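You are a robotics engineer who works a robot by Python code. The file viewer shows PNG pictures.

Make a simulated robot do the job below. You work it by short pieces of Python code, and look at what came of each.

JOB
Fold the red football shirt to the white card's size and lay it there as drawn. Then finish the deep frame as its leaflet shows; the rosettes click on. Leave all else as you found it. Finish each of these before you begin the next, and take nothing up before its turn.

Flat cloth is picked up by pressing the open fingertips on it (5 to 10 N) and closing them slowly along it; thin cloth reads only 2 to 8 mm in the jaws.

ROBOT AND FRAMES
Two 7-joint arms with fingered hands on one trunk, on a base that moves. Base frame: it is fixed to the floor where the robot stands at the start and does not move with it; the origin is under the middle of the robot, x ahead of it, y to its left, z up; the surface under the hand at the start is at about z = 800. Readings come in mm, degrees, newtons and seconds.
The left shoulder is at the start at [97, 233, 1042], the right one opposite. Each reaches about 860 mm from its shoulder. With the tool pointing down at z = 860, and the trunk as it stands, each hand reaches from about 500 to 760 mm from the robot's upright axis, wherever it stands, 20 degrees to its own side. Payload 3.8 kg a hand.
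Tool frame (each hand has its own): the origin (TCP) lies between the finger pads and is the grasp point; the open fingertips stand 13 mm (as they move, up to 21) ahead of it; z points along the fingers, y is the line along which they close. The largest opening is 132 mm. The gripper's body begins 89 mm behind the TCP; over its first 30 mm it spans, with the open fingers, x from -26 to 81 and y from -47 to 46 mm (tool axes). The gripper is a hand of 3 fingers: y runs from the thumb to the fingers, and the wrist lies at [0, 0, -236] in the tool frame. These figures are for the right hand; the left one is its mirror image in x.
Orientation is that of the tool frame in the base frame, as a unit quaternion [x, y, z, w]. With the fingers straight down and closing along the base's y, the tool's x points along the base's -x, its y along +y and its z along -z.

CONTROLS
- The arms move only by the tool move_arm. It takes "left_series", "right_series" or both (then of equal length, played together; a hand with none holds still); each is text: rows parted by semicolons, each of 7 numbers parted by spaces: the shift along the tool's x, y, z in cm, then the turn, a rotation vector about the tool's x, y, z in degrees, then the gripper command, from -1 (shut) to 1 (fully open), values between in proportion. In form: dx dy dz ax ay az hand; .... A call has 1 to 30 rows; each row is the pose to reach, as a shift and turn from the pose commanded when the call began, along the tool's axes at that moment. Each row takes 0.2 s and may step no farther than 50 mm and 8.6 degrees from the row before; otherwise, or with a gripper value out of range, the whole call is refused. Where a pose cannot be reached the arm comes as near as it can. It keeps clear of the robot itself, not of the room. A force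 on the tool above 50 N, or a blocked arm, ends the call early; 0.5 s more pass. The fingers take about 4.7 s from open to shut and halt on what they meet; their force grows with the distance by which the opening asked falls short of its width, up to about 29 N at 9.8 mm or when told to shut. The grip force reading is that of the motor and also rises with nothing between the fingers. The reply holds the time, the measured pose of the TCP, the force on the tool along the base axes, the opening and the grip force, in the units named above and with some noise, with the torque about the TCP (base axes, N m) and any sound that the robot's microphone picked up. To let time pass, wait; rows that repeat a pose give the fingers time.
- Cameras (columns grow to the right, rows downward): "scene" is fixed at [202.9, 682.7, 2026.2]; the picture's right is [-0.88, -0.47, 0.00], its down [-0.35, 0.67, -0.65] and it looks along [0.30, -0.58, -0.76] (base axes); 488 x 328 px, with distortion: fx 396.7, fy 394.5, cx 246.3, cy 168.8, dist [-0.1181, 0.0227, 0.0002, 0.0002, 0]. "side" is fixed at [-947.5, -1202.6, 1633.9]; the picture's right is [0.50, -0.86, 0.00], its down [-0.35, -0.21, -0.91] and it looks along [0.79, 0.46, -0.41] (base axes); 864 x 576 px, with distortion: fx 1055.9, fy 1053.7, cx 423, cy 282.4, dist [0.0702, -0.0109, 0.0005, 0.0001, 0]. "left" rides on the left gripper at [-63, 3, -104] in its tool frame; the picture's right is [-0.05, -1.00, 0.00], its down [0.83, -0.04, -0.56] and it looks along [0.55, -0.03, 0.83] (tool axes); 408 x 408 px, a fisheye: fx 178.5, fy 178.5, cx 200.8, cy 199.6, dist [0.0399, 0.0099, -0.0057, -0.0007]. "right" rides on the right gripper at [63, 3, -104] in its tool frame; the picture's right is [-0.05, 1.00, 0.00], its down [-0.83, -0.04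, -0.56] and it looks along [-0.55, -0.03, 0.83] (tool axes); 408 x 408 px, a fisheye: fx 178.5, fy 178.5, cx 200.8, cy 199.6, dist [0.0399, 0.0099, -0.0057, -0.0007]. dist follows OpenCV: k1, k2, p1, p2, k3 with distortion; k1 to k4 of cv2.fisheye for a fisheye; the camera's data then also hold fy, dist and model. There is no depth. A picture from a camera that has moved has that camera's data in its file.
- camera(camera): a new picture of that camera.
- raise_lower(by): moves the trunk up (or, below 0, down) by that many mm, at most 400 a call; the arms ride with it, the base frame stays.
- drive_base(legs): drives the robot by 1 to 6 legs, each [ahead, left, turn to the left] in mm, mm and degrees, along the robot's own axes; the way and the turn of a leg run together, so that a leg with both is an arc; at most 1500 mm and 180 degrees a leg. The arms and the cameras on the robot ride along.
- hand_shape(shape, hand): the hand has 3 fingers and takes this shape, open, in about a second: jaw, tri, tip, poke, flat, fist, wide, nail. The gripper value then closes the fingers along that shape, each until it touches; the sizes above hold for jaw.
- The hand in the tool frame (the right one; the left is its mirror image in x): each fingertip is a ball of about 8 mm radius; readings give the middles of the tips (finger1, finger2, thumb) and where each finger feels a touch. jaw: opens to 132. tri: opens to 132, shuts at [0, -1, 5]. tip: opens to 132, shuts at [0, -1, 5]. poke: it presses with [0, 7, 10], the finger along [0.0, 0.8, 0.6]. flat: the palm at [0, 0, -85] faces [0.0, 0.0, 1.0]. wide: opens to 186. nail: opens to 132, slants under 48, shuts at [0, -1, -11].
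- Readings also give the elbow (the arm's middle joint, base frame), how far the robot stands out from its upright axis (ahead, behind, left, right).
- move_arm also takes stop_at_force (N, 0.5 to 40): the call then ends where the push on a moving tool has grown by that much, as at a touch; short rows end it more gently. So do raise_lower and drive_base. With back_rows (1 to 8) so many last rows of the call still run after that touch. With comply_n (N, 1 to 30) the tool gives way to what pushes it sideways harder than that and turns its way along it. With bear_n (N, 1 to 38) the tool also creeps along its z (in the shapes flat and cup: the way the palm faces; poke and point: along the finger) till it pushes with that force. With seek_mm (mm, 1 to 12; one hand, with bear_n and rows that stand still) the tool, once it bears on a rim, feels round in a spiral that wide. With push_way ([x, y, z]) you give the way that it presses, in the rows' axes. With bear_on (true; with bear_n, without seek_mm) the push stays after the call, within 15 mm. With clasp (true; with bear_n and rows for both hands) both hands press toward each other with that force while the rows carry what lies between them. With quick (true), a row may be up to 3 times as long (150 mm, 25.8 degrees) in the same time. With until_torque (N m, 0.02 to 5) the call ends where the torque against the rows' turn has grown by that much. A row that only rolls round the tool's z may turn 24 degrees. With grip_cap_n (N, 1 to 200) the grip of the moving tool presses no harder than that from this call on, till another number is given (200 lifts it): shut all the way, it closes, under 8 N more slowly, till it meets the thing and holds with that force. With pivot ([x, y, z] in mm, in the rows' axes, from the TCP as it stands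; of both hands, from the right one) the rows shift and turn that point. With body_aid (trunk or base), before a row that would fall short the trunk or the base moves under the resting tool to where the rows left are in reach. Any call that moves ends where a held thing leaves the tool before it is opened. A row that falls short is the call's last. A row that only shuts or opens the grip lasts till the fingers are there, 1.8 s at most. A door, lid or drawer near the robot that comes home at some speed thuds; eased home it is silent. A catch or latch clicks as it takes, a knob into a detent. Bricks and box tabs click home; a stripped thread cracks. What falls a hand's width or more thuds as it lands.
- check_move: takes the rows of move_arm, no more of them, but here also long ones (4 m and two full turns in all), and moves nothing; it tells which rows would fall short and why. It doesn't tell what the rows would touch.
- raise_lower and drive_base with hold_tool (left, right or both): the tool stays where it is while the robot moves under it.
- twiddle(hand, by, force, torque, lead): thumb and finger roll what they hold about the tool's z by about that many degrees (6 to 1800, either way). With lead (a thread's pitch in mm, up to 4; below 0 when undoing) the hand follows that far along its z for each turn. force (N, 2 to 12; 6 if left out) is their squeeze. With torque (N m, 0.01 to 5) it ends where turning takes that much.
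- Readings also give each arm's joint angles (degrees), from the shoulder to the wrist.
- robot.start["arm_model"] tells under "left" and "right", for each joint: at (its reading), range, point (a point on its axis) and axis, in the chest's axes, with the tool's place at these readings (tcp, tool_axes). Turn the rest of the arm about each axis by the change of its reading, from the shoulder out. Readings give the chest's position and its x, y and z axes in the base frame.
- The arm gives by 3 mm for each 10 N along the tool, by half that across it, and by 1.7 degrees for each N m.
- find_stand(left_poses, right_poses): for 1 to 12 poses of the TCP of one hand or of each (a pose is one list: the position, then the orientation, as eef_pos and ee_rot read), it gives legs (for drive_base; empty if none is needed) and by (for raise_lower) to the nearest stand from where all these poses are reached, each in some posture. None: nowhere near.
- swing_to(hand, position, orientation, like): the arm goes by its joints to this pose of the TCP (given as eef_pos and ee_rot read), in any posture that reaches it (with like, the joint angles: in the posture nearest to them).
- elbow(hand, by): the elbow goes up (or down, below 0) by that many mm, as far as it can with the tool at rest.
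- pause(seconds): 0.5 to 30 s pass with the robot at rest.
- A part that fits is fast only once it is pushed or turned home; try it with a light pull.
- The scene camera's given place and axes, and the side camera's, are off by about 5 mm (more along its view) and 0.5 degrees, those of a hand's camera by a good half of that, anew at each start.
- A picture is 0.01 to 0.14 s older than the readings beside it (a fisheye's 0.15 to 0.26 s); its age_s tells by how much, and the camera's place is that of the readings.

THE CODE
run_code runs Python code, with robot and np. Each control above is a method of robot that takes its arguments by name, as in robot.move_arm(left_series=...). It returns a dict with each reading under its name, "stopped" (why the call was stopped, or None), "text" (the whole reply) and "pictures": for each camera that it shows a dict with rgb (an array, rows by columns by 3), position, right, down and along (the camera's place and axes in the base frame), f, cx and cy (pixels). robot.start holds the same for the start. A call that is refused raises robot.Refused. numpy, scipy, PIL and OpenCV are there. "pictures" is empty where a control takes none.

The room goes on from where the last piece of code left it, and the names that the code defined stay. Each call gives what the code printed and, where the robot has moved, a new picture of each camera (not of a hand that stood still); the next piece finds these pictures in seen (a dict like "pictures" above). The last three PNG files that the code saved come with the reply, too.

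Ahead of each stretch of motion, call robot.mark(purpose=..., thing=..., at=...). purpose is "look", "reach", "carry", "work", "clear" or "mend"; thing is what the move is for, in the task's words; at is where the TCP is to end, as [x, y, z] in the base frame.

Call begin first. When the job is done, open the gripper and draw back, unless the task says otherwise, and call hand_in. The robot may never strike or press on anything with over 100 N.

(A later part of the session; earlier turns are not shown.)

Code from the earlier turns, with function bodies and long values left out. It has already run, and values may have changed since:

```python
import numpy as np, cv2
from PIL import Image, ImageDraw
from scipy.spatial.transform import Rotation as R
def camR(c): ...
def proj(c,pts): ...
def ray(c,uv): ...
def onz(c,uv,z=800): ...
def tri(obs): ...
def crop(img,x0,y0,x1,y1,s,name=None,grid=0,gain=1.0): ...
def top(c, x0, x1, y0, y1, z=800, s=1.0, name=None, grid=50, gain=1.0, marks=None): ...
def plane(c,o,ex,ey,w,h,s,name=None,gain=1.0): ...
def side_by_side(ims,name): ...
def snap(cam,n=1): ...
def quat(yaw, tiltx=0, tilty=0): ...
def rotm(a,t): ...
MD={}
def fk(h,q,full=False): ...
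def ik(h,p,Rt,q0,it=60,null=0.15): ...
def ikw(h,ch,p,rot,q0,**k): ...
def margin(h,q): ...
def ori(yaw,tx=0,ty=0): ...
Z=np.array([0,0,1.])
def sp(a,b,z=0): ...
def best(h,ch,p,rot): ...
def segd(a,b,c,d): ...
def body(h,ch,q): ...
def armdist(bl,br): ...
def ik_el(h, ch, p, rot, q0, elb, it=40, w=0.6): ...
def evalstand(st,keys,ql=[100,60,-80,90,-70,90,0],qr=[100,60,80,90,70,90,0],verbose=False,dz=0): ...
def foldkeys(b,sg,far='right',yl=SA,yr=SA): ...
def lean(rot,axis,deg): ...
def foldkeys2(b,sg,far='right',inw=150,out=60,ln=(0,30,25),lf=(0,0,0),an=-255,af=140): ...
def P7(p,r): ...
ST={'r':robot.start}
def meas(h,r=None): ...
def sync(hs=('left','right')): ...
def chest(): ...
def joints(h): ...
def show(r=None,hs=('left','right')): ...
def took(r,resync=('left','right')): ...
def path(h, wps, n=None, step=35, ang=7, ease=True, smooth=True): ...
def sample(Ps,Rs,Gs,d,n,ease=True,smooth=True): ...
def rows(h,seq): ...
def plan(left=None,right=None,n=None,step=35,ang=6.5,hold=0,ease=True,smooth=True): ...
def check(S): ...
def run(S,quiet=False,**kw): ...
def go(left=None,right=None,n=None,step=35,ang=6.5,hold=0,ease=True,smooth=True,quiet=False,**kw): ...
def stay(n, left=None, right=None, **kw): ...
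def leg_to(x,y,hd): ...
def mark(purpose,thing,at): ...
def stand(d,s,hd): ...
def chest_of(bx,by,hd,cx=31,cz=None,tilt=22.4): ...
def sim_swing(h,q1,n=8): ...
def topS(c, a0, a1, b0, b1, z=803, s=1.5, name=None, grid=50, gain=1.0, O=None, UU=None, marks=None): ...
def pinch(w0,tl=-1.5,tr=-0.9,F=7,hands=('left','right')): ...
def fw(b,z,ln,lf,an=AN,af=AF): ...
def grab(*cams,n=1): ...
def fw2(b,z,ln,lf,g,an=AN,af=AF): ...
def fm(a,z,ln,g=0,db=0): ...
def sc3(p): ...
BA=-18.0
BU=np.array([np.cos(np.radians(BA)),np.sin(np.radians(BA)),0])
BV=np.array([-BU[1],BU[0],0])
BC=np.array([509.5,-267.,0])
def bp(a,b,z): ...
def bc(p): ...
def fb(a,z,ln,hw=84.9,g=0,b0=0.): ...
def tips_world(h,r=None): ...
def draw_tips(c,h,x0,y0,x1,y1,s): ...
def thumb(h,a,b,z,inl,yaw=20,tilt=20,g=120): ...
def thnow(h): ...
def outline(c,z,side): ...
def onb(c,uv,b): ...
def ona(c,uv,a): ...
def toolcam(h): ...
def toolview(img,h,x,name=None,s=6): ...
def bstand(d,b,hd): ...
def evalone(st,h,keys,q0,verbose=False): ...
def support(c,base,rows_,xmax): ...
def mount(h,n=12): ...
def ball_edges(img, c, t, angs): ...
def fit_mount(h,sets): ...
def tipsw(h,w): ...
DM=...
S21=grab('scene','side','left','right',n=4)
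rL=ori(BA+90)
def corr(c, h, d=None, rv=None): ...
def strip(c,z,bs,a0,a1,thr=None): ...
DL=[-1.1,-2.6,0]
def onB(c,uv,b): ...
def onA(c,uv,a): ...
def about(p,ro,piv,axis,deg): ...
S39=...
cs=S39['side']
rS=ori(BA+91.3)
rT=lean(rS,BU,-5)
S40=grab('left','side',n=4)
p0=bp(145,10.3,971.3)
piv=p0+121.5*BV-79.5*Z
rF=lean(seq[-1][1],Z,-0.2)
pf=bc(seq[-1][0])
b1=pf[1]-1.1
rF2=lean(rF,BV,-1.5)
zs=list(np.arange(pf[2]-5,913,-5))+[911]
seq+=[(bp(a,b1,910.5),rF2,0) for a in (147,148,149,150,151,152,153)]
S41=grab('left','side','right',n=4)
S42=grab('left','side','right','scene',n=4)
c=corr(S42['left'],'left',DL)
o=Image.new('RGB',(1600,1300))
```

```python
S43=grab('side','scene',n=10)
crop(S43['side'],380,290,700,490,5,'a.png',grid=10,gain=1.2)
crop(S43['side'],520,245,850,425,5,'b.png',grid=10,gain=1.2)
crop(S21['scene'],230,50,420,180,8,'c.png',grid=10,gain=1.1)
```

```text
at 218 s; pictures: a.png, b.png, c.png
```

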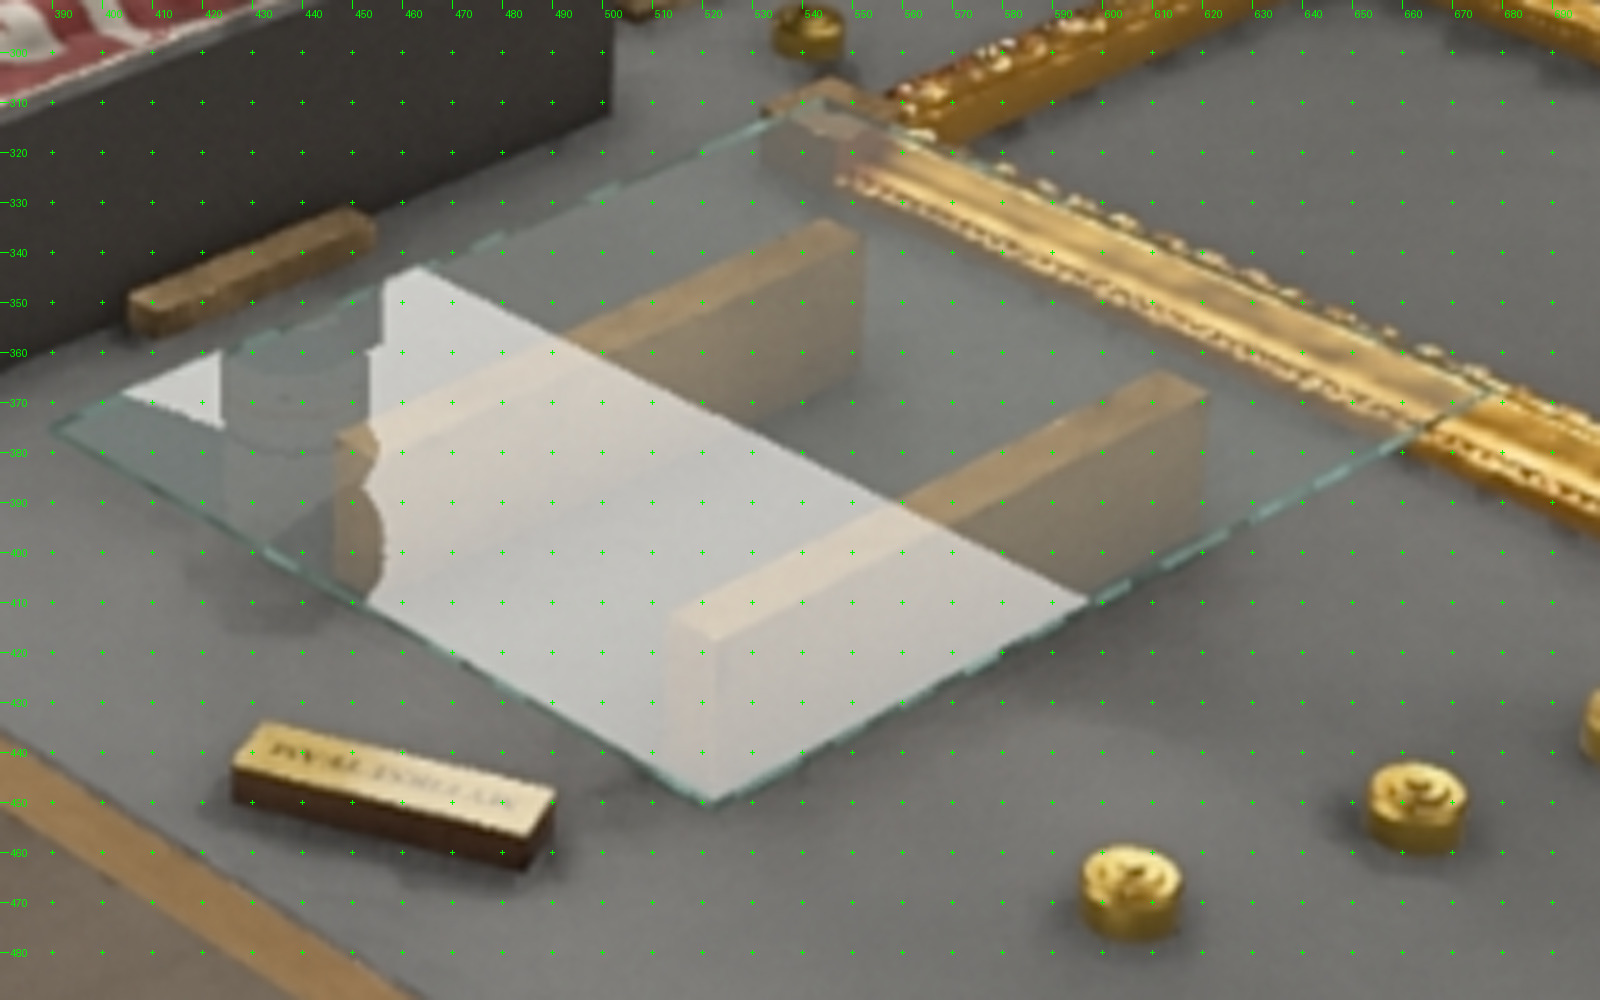

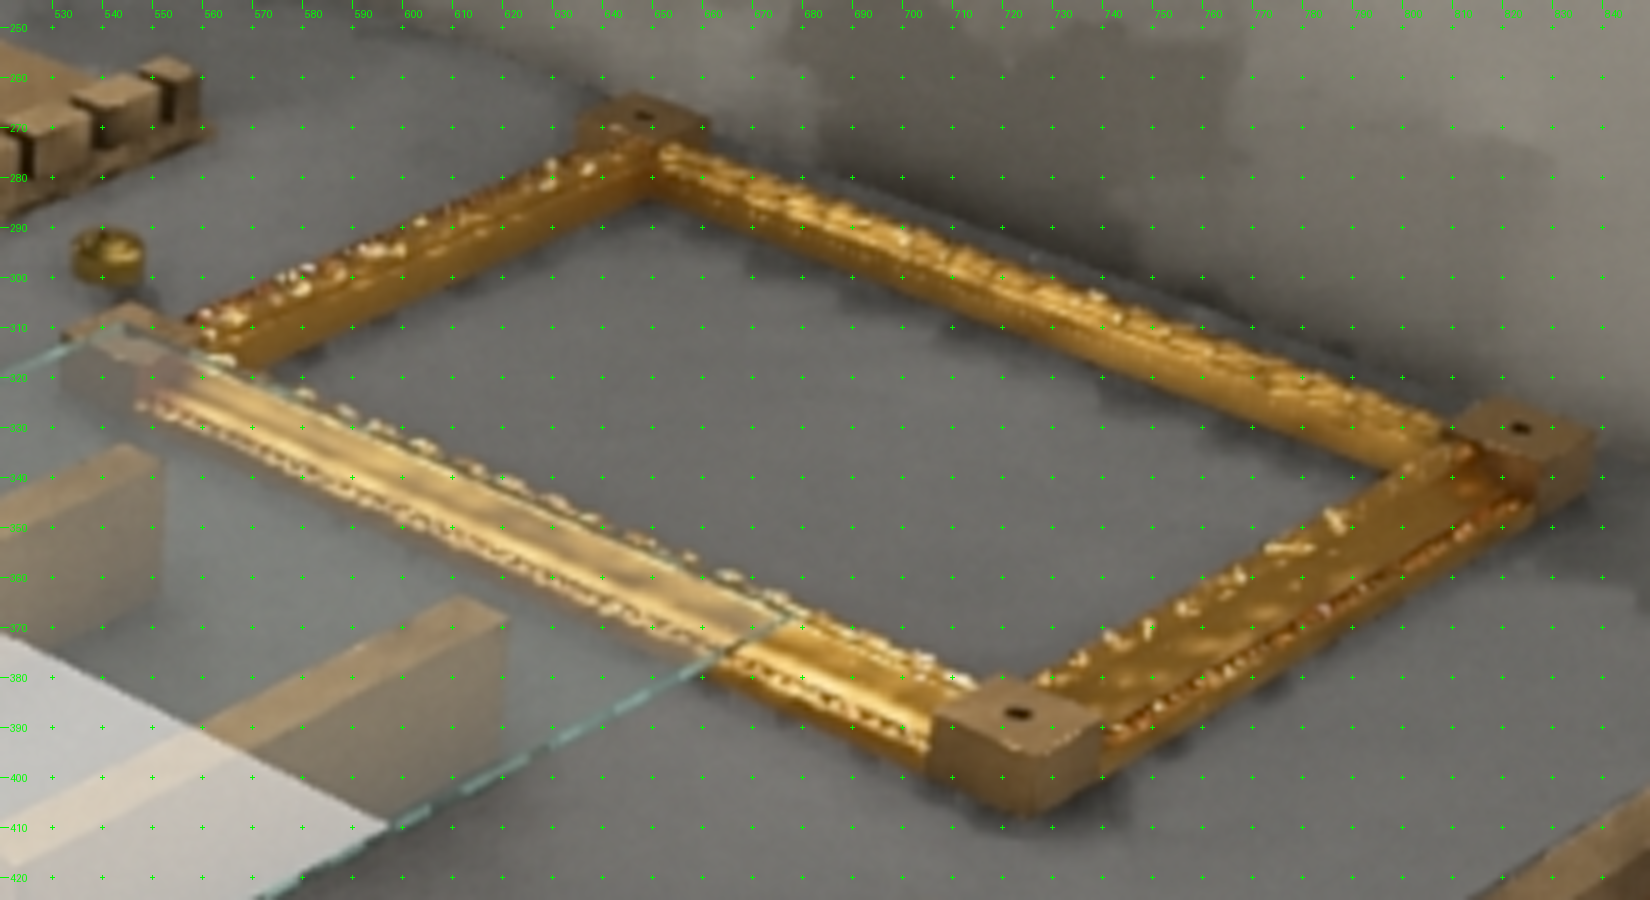

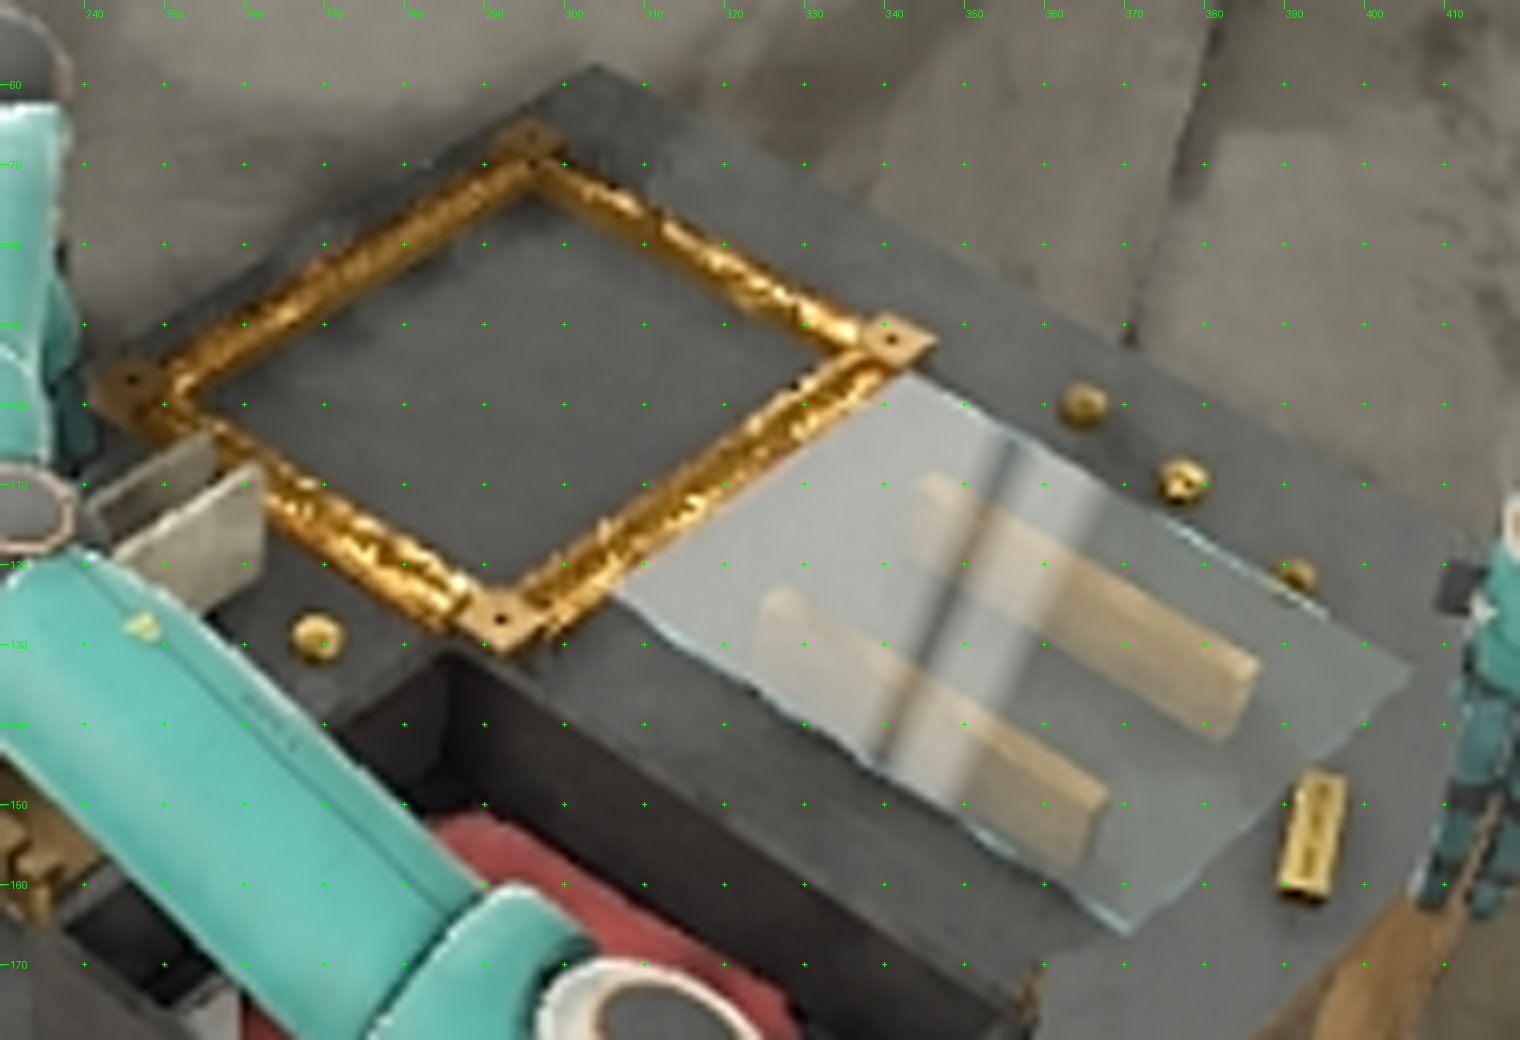

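```python
cs=S43['side'];cc=S21['scene']
def stack(c,uvb,uvt):
    # foot on the table, then the height of the point above it
    p=onz(c,uvb,800);v=ray(c,uvt);o=np.asarray(c['position']);t=((p-o)[:2]@v[:2])/(v[:2]@v[:2]);return bc(p),round((o+t*v)[2],1)
print('bar1 far',stack(cs,(551.5,363),(552.3,336.8)))
print('bar2 near',stack(cs,(522,445),(523,417.5)))
print('mould corner',stack(cs,(725,408),(726.5,395.5)))
print('plaque',stack(cs,(484.7,463.7),(485,457)),stack(cs,(426,449.8),(426,442.3)))
print('rosette',stack(cs,(606,477.7),(606,470.5)))
for z in (850,853,856):
    G=[bc(onz(cs,uv,z)) for uv in ((389.5,375),(521.7,449.5),(680,367.3),(543,309))]
    print(z,G,[round(np.linalg.norm(G[i]-G[(i+1)%4]),1) for i in range(4)])
print('glass scene',[bc(onz(cc,uv,853)) for uv in ((370.3,166),(406,132.7))])
print('bars',[bc(onz(cs,uv,850)) for uv in ((446.5,376),(545,333.3),(552.3,336.8),(513,412.5),(523,417.5),(612,363.5),(621.5,368))])
for z in (820,824):
    H=[bc(onz(cs,uv,z)) for uv in ((545.3,310.7),(723.2,387.2),(823.6,330.1),(648.5,267.7))]
    print('holes',H,[round(np.linalg.norm(H[i]-H[(i+1)%4]),1) for i in range(4)])
    H=[bc(onz(cc,uv,z)) for uv in ((292,126.8),(340.9,91.8),(296,66.7),(246,96.8))]
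    print('holes scene',H,[round(np.linalg.norm(H[i]-H[(i+1)%4]),1) for i in range(4)])
print('corner block',[bc(onz(cs,uv,822)) for uv in ((706,386.5),(726.5,395.5),(740,388),(720,379.7))])
P=[bc(onz(cs,uv,812)) for uv in ((426,442.3),(485,457),(490.5,448),(433,434))];print('plaque',P,[round(np.linalg.norm(P[i]-P[(i+1)%4]),1) for i in range(4)])
print('rosettes',[bc(onz(cs,uv,812)) for uv in ((606,464.3),(663,447.7),(706.5,432),(541.3,293.5))])
print('table corners',bc(onz(cs,(593.5,571),800)),bc(onz(cc,(304,57.5),800)),bc(onz(cc,(16.5,235),800)))
```

```text
bar1 far (array([  82.2, -340.2,  800. ]), np.float64(848.3))
bar2 near (array([-133. , -476.3,  800. ]), np.float64(845.7))
mould corner (array([ 171.6, -609.4,  800. ]), np.float64(821.8))
plaque (array([-206.2, -474.3,  800. ]), np.float64(811.0)) (array([-243.8, -394.1,  800. ]), np.float64(812.5))
rosette (array([-106.6, -607.4,  800. ]), np.float64(811.5))
850 [array([-199.6, -262.3,  850. ]), array([-199. , -535.4,  850. ]), array([ 147.9, -539.5,  850. ]), array([ 145.5, -261. ,  850. ])] [np.float64(273.1), np.float64(346.9), np.float64(278.5), np.float64(345.1)]
853 [array([-203.1, -266.5,  853. ]), array([-202.5, -538.4,  853. ]), array([ 143.1, -542.6,  853. ]), array([ 140.8, -265.1,  853. ])] [np.float64(271.9), np.float64(345.6), np.float64(277.5), np.float64(343.9)]
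856 [array([-206.5, -270.6,  856. ]), array([-205.9, -541.5,  856. ]), array([ 138.4, -545.6,  856. ]), array([ 136. , -269.2,  856. ])] [np.float64(270.9), np.float64(344.3), np.float64(276.4), np.float64(342.5)]
glass scene [array([-195.7, -257.6,  853. ]), array([-196.6, -534.2,  853. ])]
bars [array([-137.5, -322.2,  850. ]), array([  79.6, -325.2,  850. ]), array([  79.1, -341.5,  850. ]), array([-139.1, -462.1,  850. ]), array([-138.4, -480.8,  850. ]), array([  80. , -463.1,  850. ]), array([  79.5, -481.8,  850. ])]
holes [array([ 190.9, -227.1,  820. ]), array([ 192.1, -590. ,  820. ]), array([ 485. , -590.4,  820. ]), array([ 482.5, -230.3,  820. ])] [np.float64(362.9), np.float64(292.9), np.float64(360.1), np.float64(291.6)]
holes scene [array([ 192.8, -231.5,  820. ]), array([ 192.2, -593.2,  820. ]), array([ 482.6, -593.6,  820. ]), array([ 485. , -231.7,  820. ])] [np.float64(361.7), np.float64(290.4), np.float64(361.9), np.float64(292.2)]
holes [array([ 184.6, -232.6,  824. ]), array([ 185.8, -593.7,  824. ]), array([ 477.2, -594.1,  824. ]), array([ 474.8, -235.7,  824. ])] [np.float64(361.1), np.float64(291.4), np.float64(358.4), np.float64(290.2)]
holes scene [array([ 190.2, -228. ,  824. ]), array([ 189.6, -588.6,  824. ]), array([ 479.1, -588.9,  824. ]), array([ 481.5, -228.3,  824. ])] [np.float64(360.6), np.float64(289.5), np.float64(360.6), np.float64(291.3)]
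corner block [array([ 171.2, -573.4,  822. ]), array([ 171.2, -609.4,  822. ]), array([ 205.9, -610. ,  822. ]), array([ 205.3, -575.3,  822. ])]
plaque [array([-243.3, -393.5,  812. ]), array([-207.1, -475.5,  812. ]), array([-185.5, -464.6,  812. ]), array([-221.3, -384. ,  812. ])] [np.float64(89.6), np.float64(24.2), np.float64(88.2), np.float64(24.0)]
rosettes [array([ -96. , -597.7,  812. ]), array([  -4. , -624.2,  812. ]), array([  76.2, -640.5,  812. ]), array([ 252.9, -161.7,  812. ])]
table corners [-268.4 -719.7  800. ] [ 527.4 -715.2  800. ] [530.7 909.7 800. ]
at 218 s; pictures: none, as the robot has not moved
```

```python
e1=bc(onz(cs,(211.3,271.7),880));e2=bc(onz(cs,(287.3,225.7),880));f1=bc(onz(cc,(301.7,236),880));f2=bc(onz(cc,(230.5,212.3),880))
print(e1,e2,f1,f2,np.degrees(np.arctan2(*(e2-e1)[[1,0]])),np.degrees(np.arctan2(*(f2-f1)[[1,0]])))
print('right now',bc(meas('right')[0]),np.round(meas('right')[1].as_euler('zyx',degrees=True),1),MD['right']['rng'].tolist())
yaw0=np.degrees(np.arctan2(*meas('right')[1].apply([0,1,0])[[1,0]]))-90;print('yaw',yaw0-BA)
r2=ori(BA+22.5)
WL=[(bp(148,2,945),rL,16),(bp(140,60,990),ori(BA+78),40),(bp(126,230,1005),ori(BA+42),100)]
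WR=[(bp(-175,-70,986),ori(yaw0),60),(bp(-140,130,980),ori(BA+23),28),(bp(-108,245,950),r2,28),(bp(-105,251,918),r2,28)]
S=plan(left=WL,right=WR,step=32,ang=6,hold=2);c=check(S);print(len(S['left']))
for (p,_,_),(q,_,_) in zip(S['left'],S['right']): print(bc(p),bc(q))
```

```text
[-227.   194.9  880. ] [  5.1 292.1 880. ] [-221.7  196.4  880. ] [ 14.9 301.  880. ] 22.723204619283237 23.850047444712217
right now [-184.2 -126.9  983.8] [ 155.9   -0.  -179.9] [[-66.0, 170.0], [-23.0, 147.0], [-147.0, 147.0], [2.0, 144.0], [-164.0, 164.0], [-115.0, 115.0], [-172.0, 172.0]]
yaw 42.12551547416517
check: every row is in reach
left fingertips at the last pose, as now bent (base frame): [[704.0, -68.0, 999.0], [682.0, -77.0, 1000.0], [707.0, -103.0, 1001.0]]
right fingertips at the last pose, as now bent (base frame): [[470.0, 71.0, 913.0], [494.0, 74.0, 912.0], [493.0, -64.0, 914.0]]
17
[148.6   1.2 918.2] [-182.6 -116.7  984.3]
[148.1   1.6 936.5] [-178.7  -92.3  985.5]
[147.4   5.5 955.1] [-173.6  -61.3  986. ]
[145.   22.4 972.3] [-168.6  -30.2  985.7]
[141.8  45.4 985.3] [-163.6    1.   985.2]
[139.3  65.8 991.1] [-158.6   32.2  984.4]
[137.2  84.7 994.3] [-153.3   63.2  983.3]
[135.2 104.  997.1] [-147.6   94.   981.9]
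[133.4 123.5 999.4] [-141.3  124.3  980.3]
[ 131.7  143.4 1001.4] [-133.5  156.9  977.6]
[ 130.1  163.6 1002.9] [-124.   192.8  972. ]
[ 128.6  184.3 1004. ] [-115.   224.5  963.4]
[ 127.3  205.3 1004.7] [-108.5  244.   951.5]
[ 126.4  222.2 1005. ] [-105.8  249.9  931.3]
[ 126.  230. 1005.] [-105.  251.  918.]
[ 126.  230. 1005.] [-105.  251.  918.]
[ 126.  230. 1005.] [-105.  251.  918.]
at 218 s; pictures: scene, side
```

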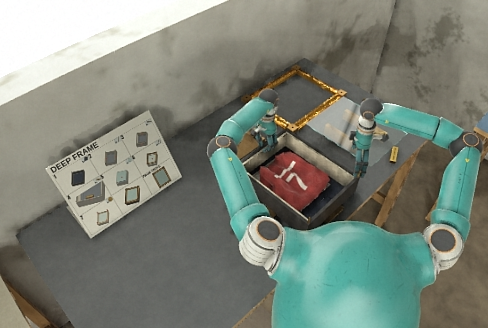

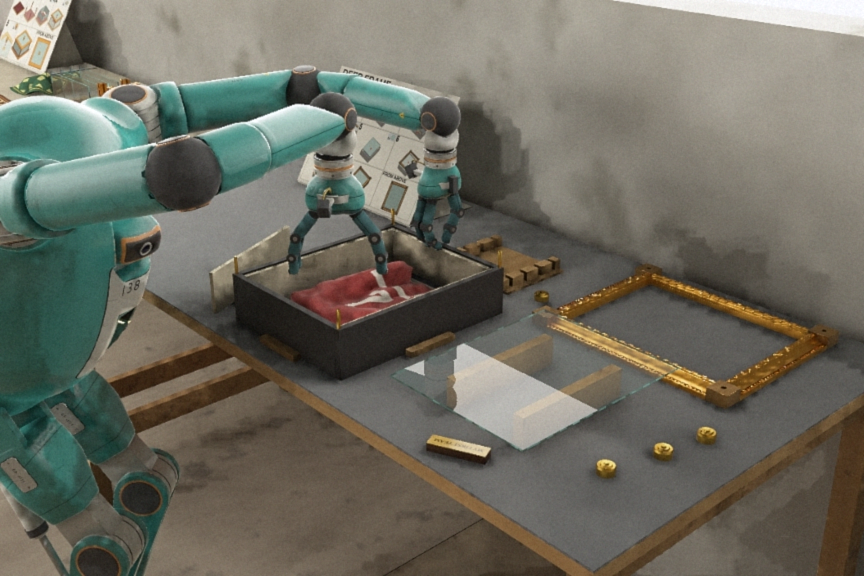

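```python
r2=ori(BA+23.2)
WR=[(bp(-175,-70,986),ori(yaw0),28),(bp(-140,130,980),ori(BA+24),28),(bp(-108,242,950),r2,28),(bp(-104.5,248,918),r2,28)]
S=plan(left=WL,right=WR,step=31,ang=6,hold=2)
mark('reach','short liner',bp(-104.5,248,874))
run(S)
S44=grab('right','left','side',n=6)
DR=DM['right'];print(DR)
c=corr(S44['right'],'right',DR)
U2=R.from_euler('z',BA+23.2,degrees=True).apply([1,0,0]);O2=bp(-104.5,248,0)
print(bc(c['position']),bc(meas('right')[0]))
im=topS(c,-150,150,-30,30,876,4,grid=10,gain=1.0,O=O2,UU=U2)
side_by_side([im,crop(S44['right'],0,0,408,408,3,grid=20),draw_tips(c,'right',150,140,250,240,5)],'a.png')
```

```text
t 221.8 stopped: None
  left [699.9, -86.7, 1005.3] F [0.1, 0.0, 0.4] T [0.0, 0.02, -0.01] w 98.8 gf 0.1 q [104, 97, -68, 106, -74, 95, 35]
  right [486.7, 2.5, 917.9] F [-0.7, -0.2, 0.4] T [0.05, -0.13, 0.01] w 26.6 gf 0.1 q [134, 3, -84, 84, -72, 77, 126]
  | left_mean force: [0.09, 0.12, 0.35]
  | right_mean force: [-0.53, -0.37, 0.49]
  | left joints allow a turn about the tool's z of: [200.0, -130.0]
  | right joints allow a turn about the tool's z of: [50.0, -300.0]
[ 0.24545823  0.76916219 -2.26128085]
[-165.   228.3 1024.8] [-105.   249.3  917.9]
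at 222 s; pictures: scene, right, left, side, a.png
```

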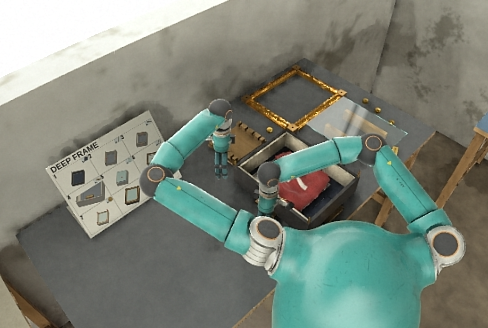

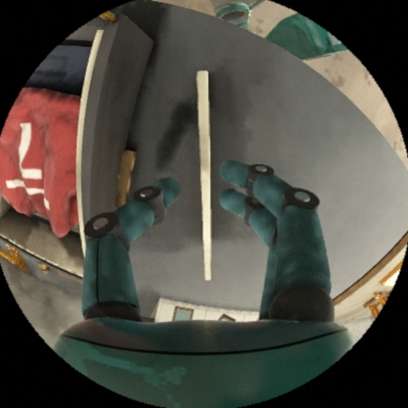

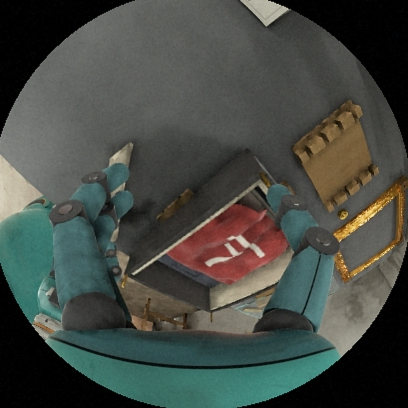

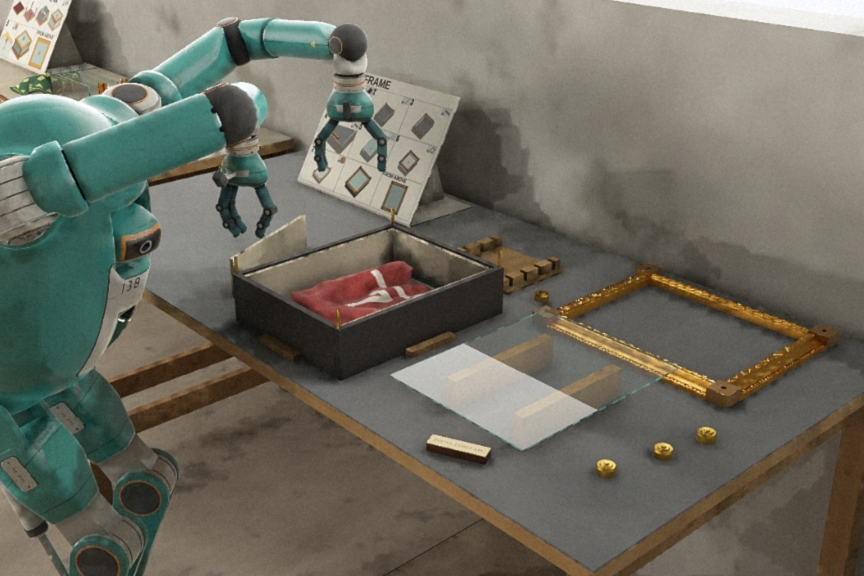

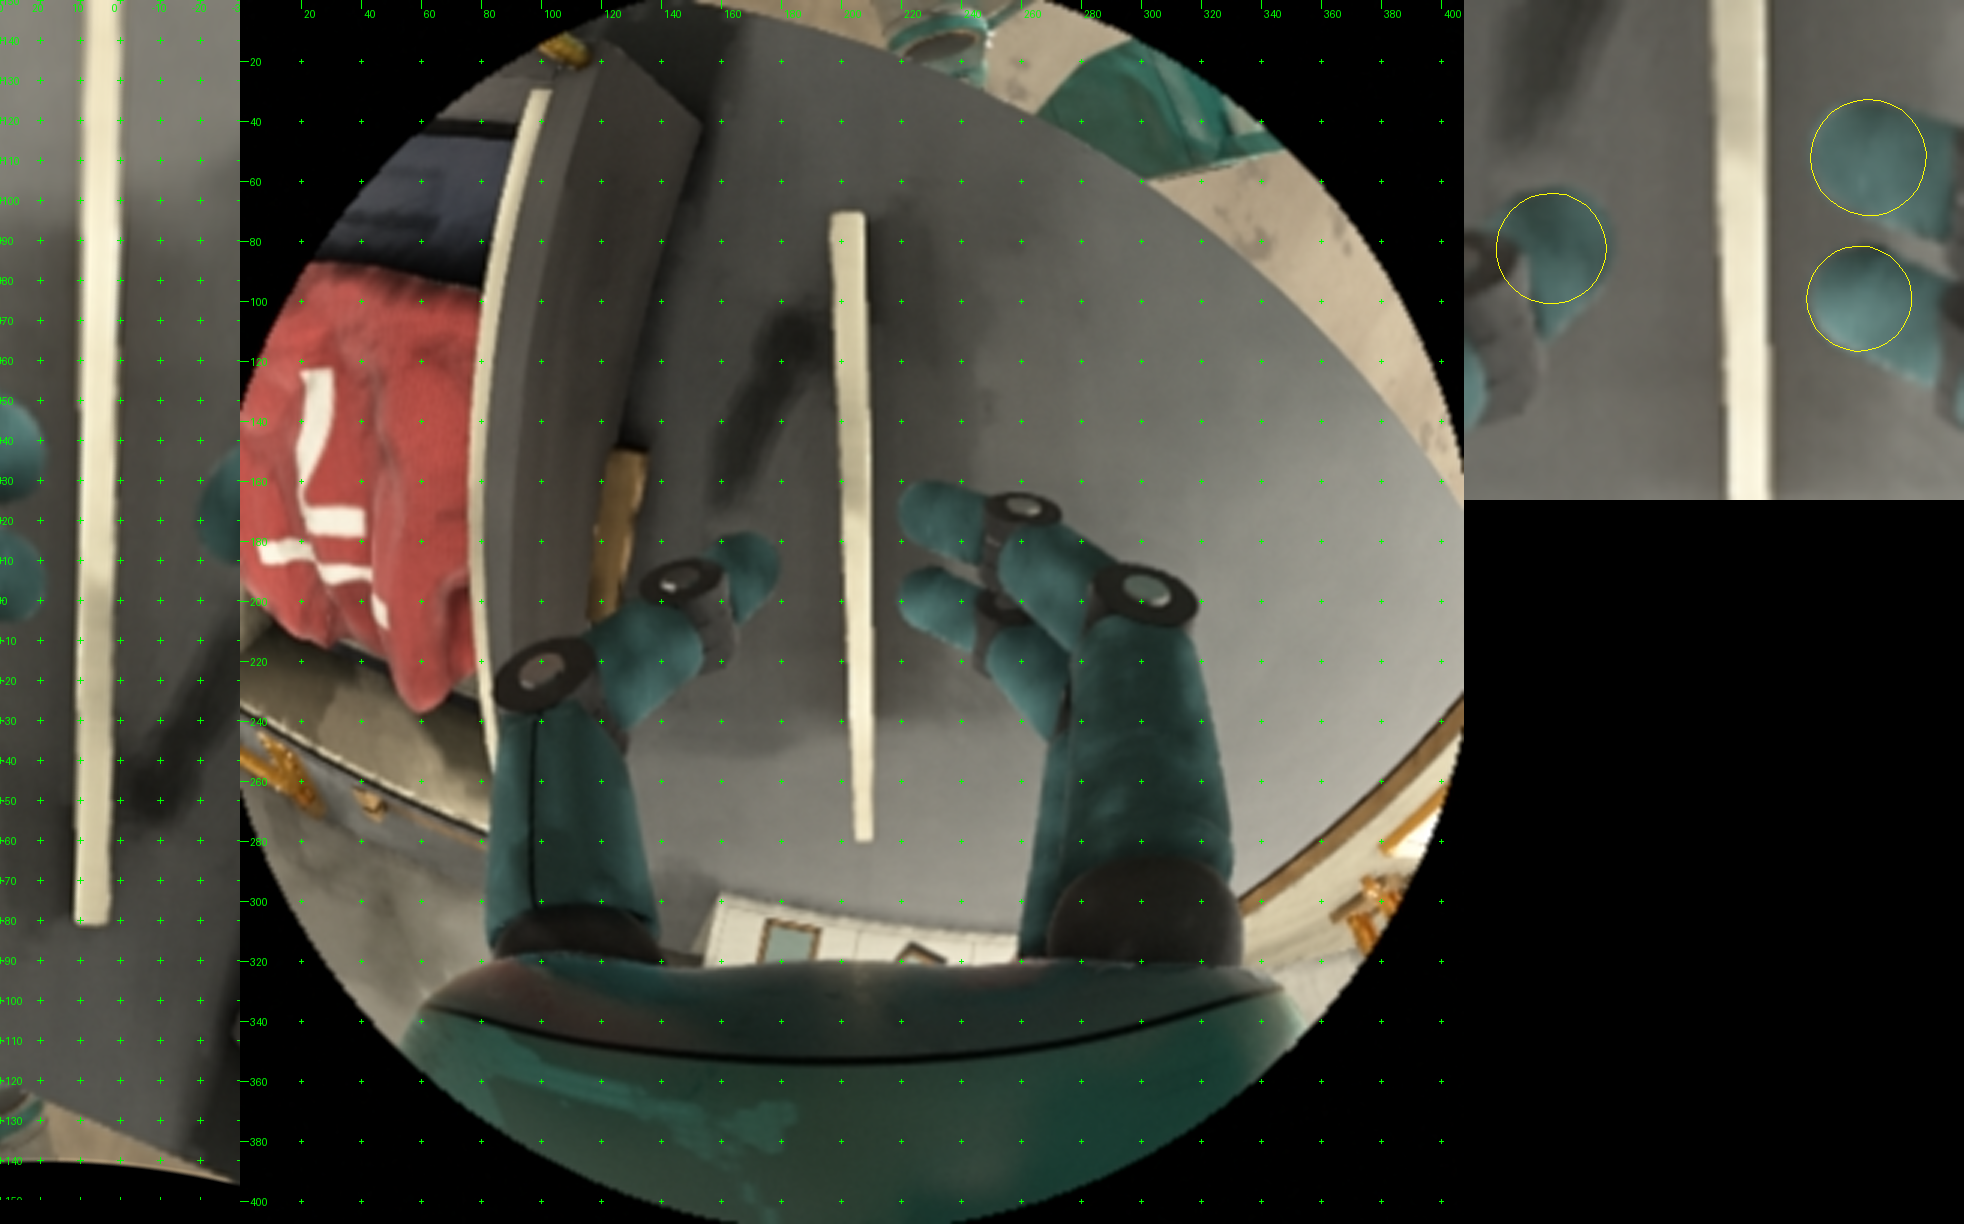

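```python
print(ST['r']['text'])
side_by_side([crop(S43['side'],90,150,330,370,4,grid=10,gain=1.2),crop(S44['side'],90,150,330,370,4,grid=10,gain=1.2)],'a.png')
sc=snap('scene',4)
side_by_side([crop(S43['scene'],180,130,380,290,4.5,grid=10,gain=1.2),crop(sc,180,130,380,290,4.5,grid=10,gain=1.2)],'b.png')
```

```text
time_s: 221.8
left_eef_pos: [699.9, -86.7, 1005.3]
left_ee_rot: [-0.208, 0.978, -0.002, 0.0]
left_ft_force: [0.1, 0.0, 0.4]
left_mean force: [0.09, 0.12, 0.35]
left_ft_torque: [0.0, 0.02, -0.01]
left_grip_width: 98.8
left_grasp_force: 0.1
left_shape: jaw
left_fingertips: [[-11.9, 57.8, 5.0], [12.4, 56.5, 5.0], [-0.1, -59.3, 4.2]]
left_joint angles: [103.7, 97.1, -68.5, 106.4, -73.8, 95.0, 34.8]
left_elbow: [727.1, 210.1, 1206.7]
right_eef_pos: [486.7, 2.5, 917.9]
right_ee_rot: [-0.047, 0.999, -0.001, 0.0]
right_ft_force: [-0.7, -0.2, 0.4]
right_mean force: [-0.53, -0.37, 0.49]
right_ft_torque: [0.05, -0.13, 0.01]
right_grip_width: 26.6
right_grasp_force: 0.1
right_shape: jaw
right_fingertips: [[11.5, 22.1, 4.8], [-12.3, 21.6, 5.5], [0.1, -23.4, 3.4]]
right_joint angles: [134.1, 3.0, -84.1, 84.3, -72.4, 76.8, 126.0]
right_elbow: [249.1, -168.9, 1214.0]
left joints allow a turn about the tool's z of: [200.0, -130.0]
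right joints allow a turn about the tool's z of: [50.0, -300.0]
trunk travel left (down, up): [-411.0, 71.0]
robot x, y, heading: [167.4, 167.4, -65.8]
stands out: [530.0, 280.0, 600.0, 320.0]
chest position: [180.8, 141.8, 1115.6]
chest axes: [[0.3841, -0.8449, -0.3724], [0.9104, 0.4138, 0.0], [0.1541, -0.339, 0.9281]]
at 222 s; pictures: a.png, b.png
```

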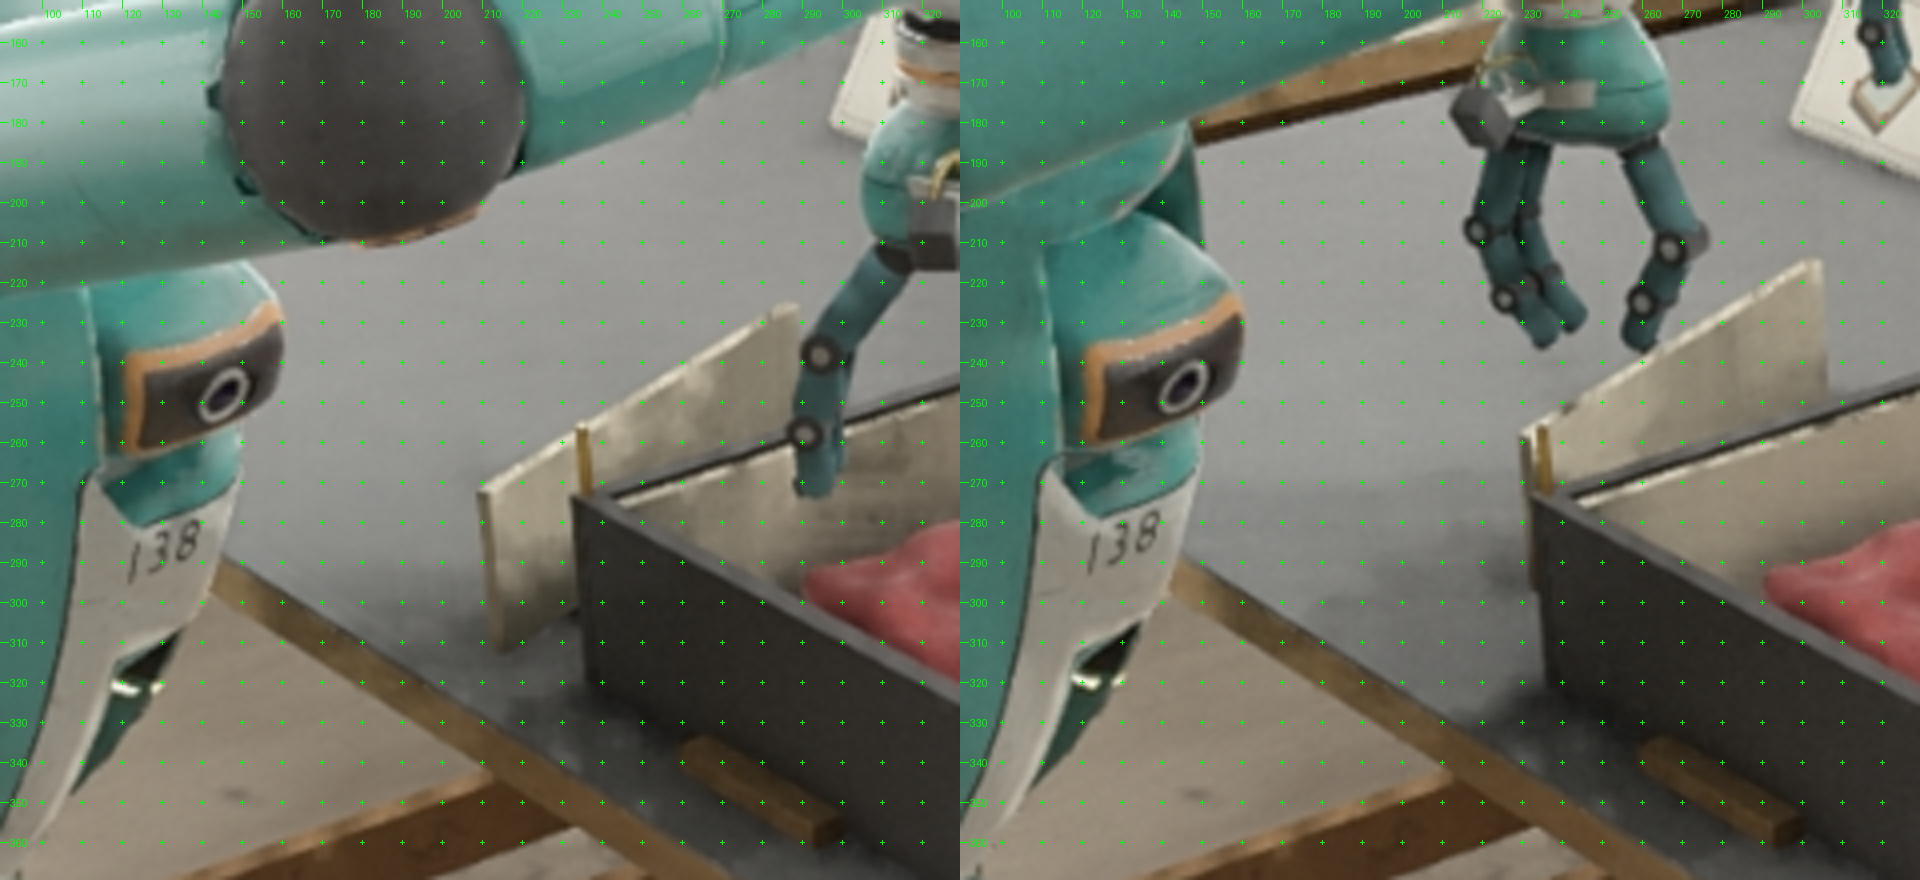

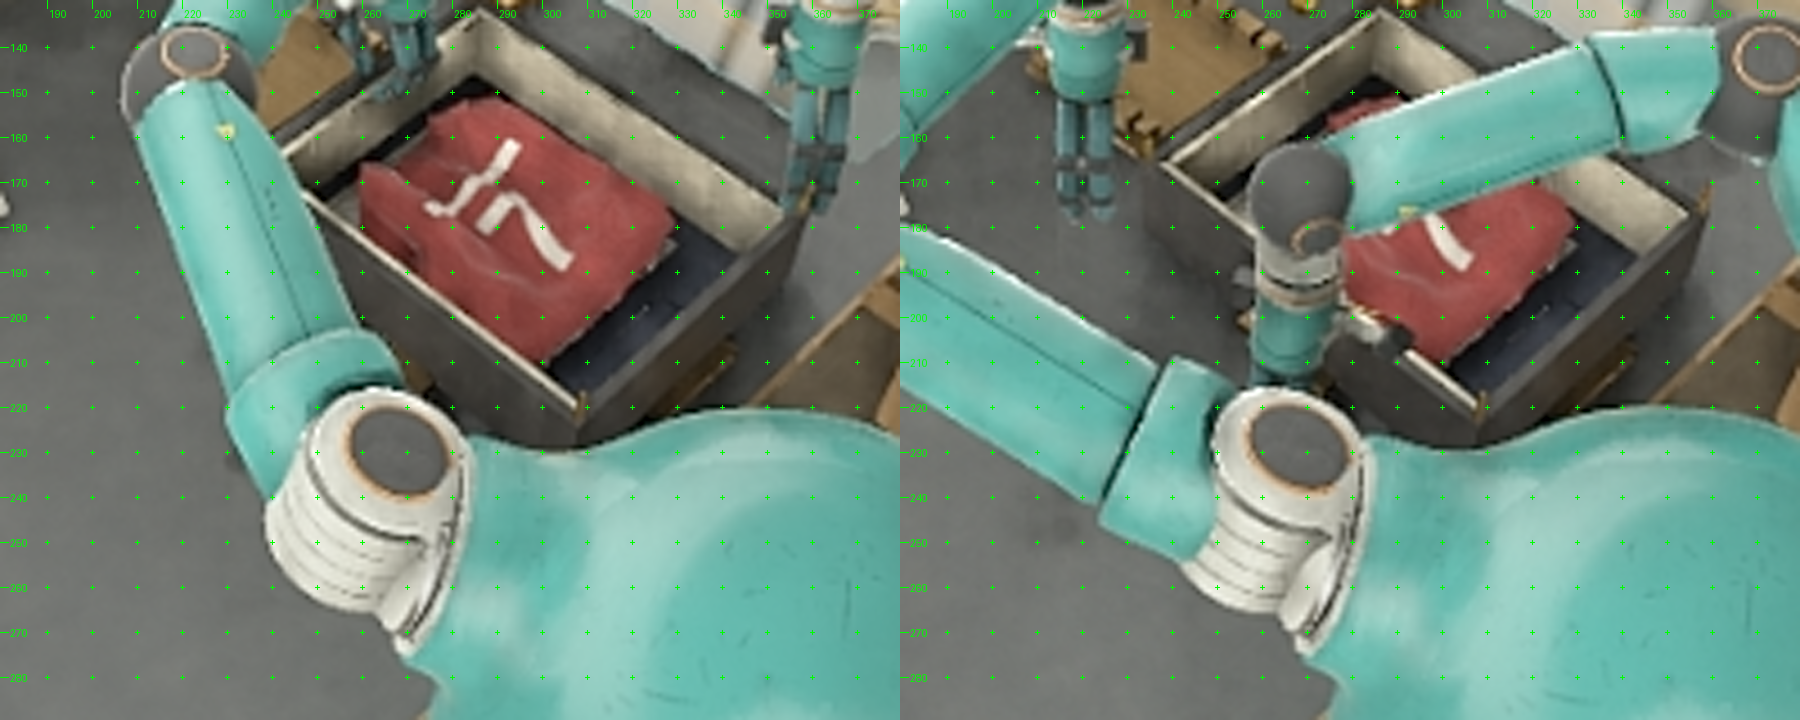

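```python
c=corr(S44['right'],'right',DR)
side_by_side([crop(c,185,55,225,95,12,grid=5),crop(c,187,260,227,300,12,grid=5)],'a.png')
for z in (874,876,878,880):
    n_=onz(c,(201.8,70.0),z);f_=onz(c,(207.4,279.6),z);print(z,bc(n_),bc(f_),round(np.linalg.norm(n_-f_),1),bc((n_+f_)/2),round(np.degrees(np.arctan2(*(bc(f_)-bc(n_))[[1,0]])),2))
print(bc(onz(S44['side'],(231.5,257.5),880)),bc(onz(S44['side'],(303,214.8),880)))
im=topS(c,-100,200,-30,30,877,4,grid=10,gain=1.0,O=O2,UU=U2);im.save('b.png')
```

```text
874 [-182.3  222.2  874. ] [ 68.7 326.2 874. ] 271.7 [-56.8 274.2 874. ] 22.51
876 [-182.1  222.3  876. ] [ 65.6 324.9 876. ] 268.1 [-58.3 273.6 876. ] 22.5
878 [-181.9  222.4  878. ] [ 62.5 323.6 878. ] 264.5 [-59.7 273.  878. ] 22.49
880 [-181.7  222.5  880. ] [ 59.4 322.3 880. ] 260.9 [-61.1 272.4 880. ] 22.49
[-165.   226.8  880. ] [ 64.4 321.5 880. ]
at 222 s; pictures: a.png, b.png
```

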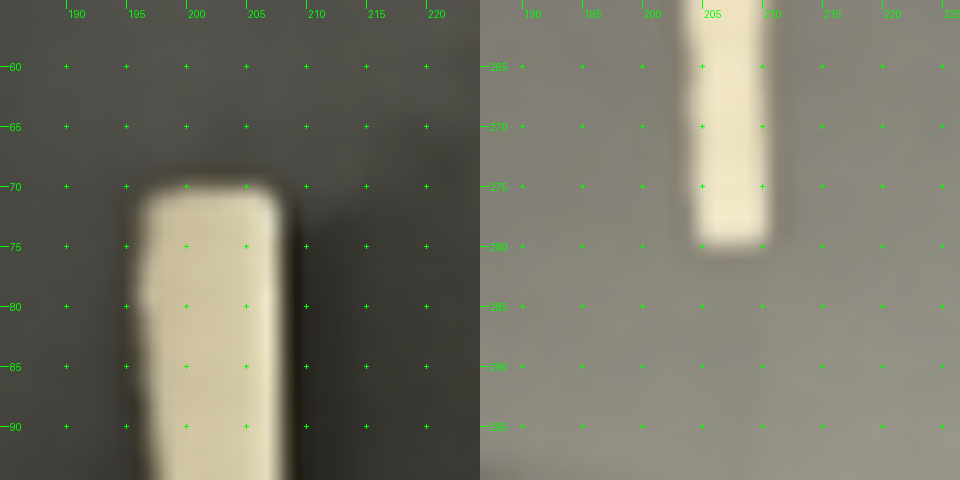

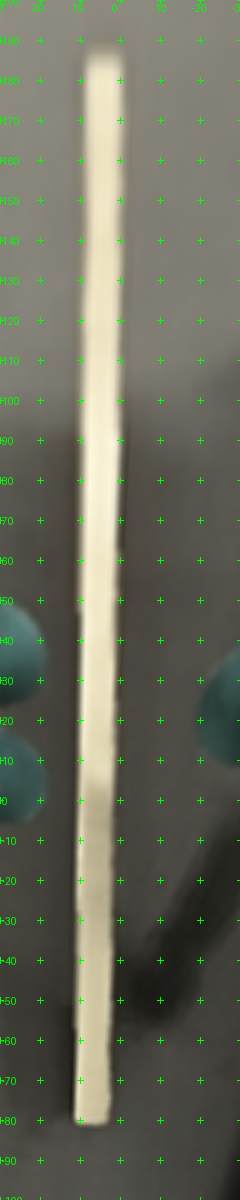

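```python
S45=grab('right','side','left',n=3)
print(np.abs(S45['right']['rgb']-S44['right']['rgb'])[60:290,190:215].mean(),np.abs(S45['side']['rgb']-S44['side']['rgb'])[205:300,220:310].mean())
side_by_side([crop(S45['right'],170,50,240,300,4,grid=10),crop(S45['side'],200,180,330,310,6,grid=10),crop(S45['left'],70,120,180,290,5,grid=10)],'a.png')
```

```text
6.323285 1.283106
at 222 s; pictures: a.png
```

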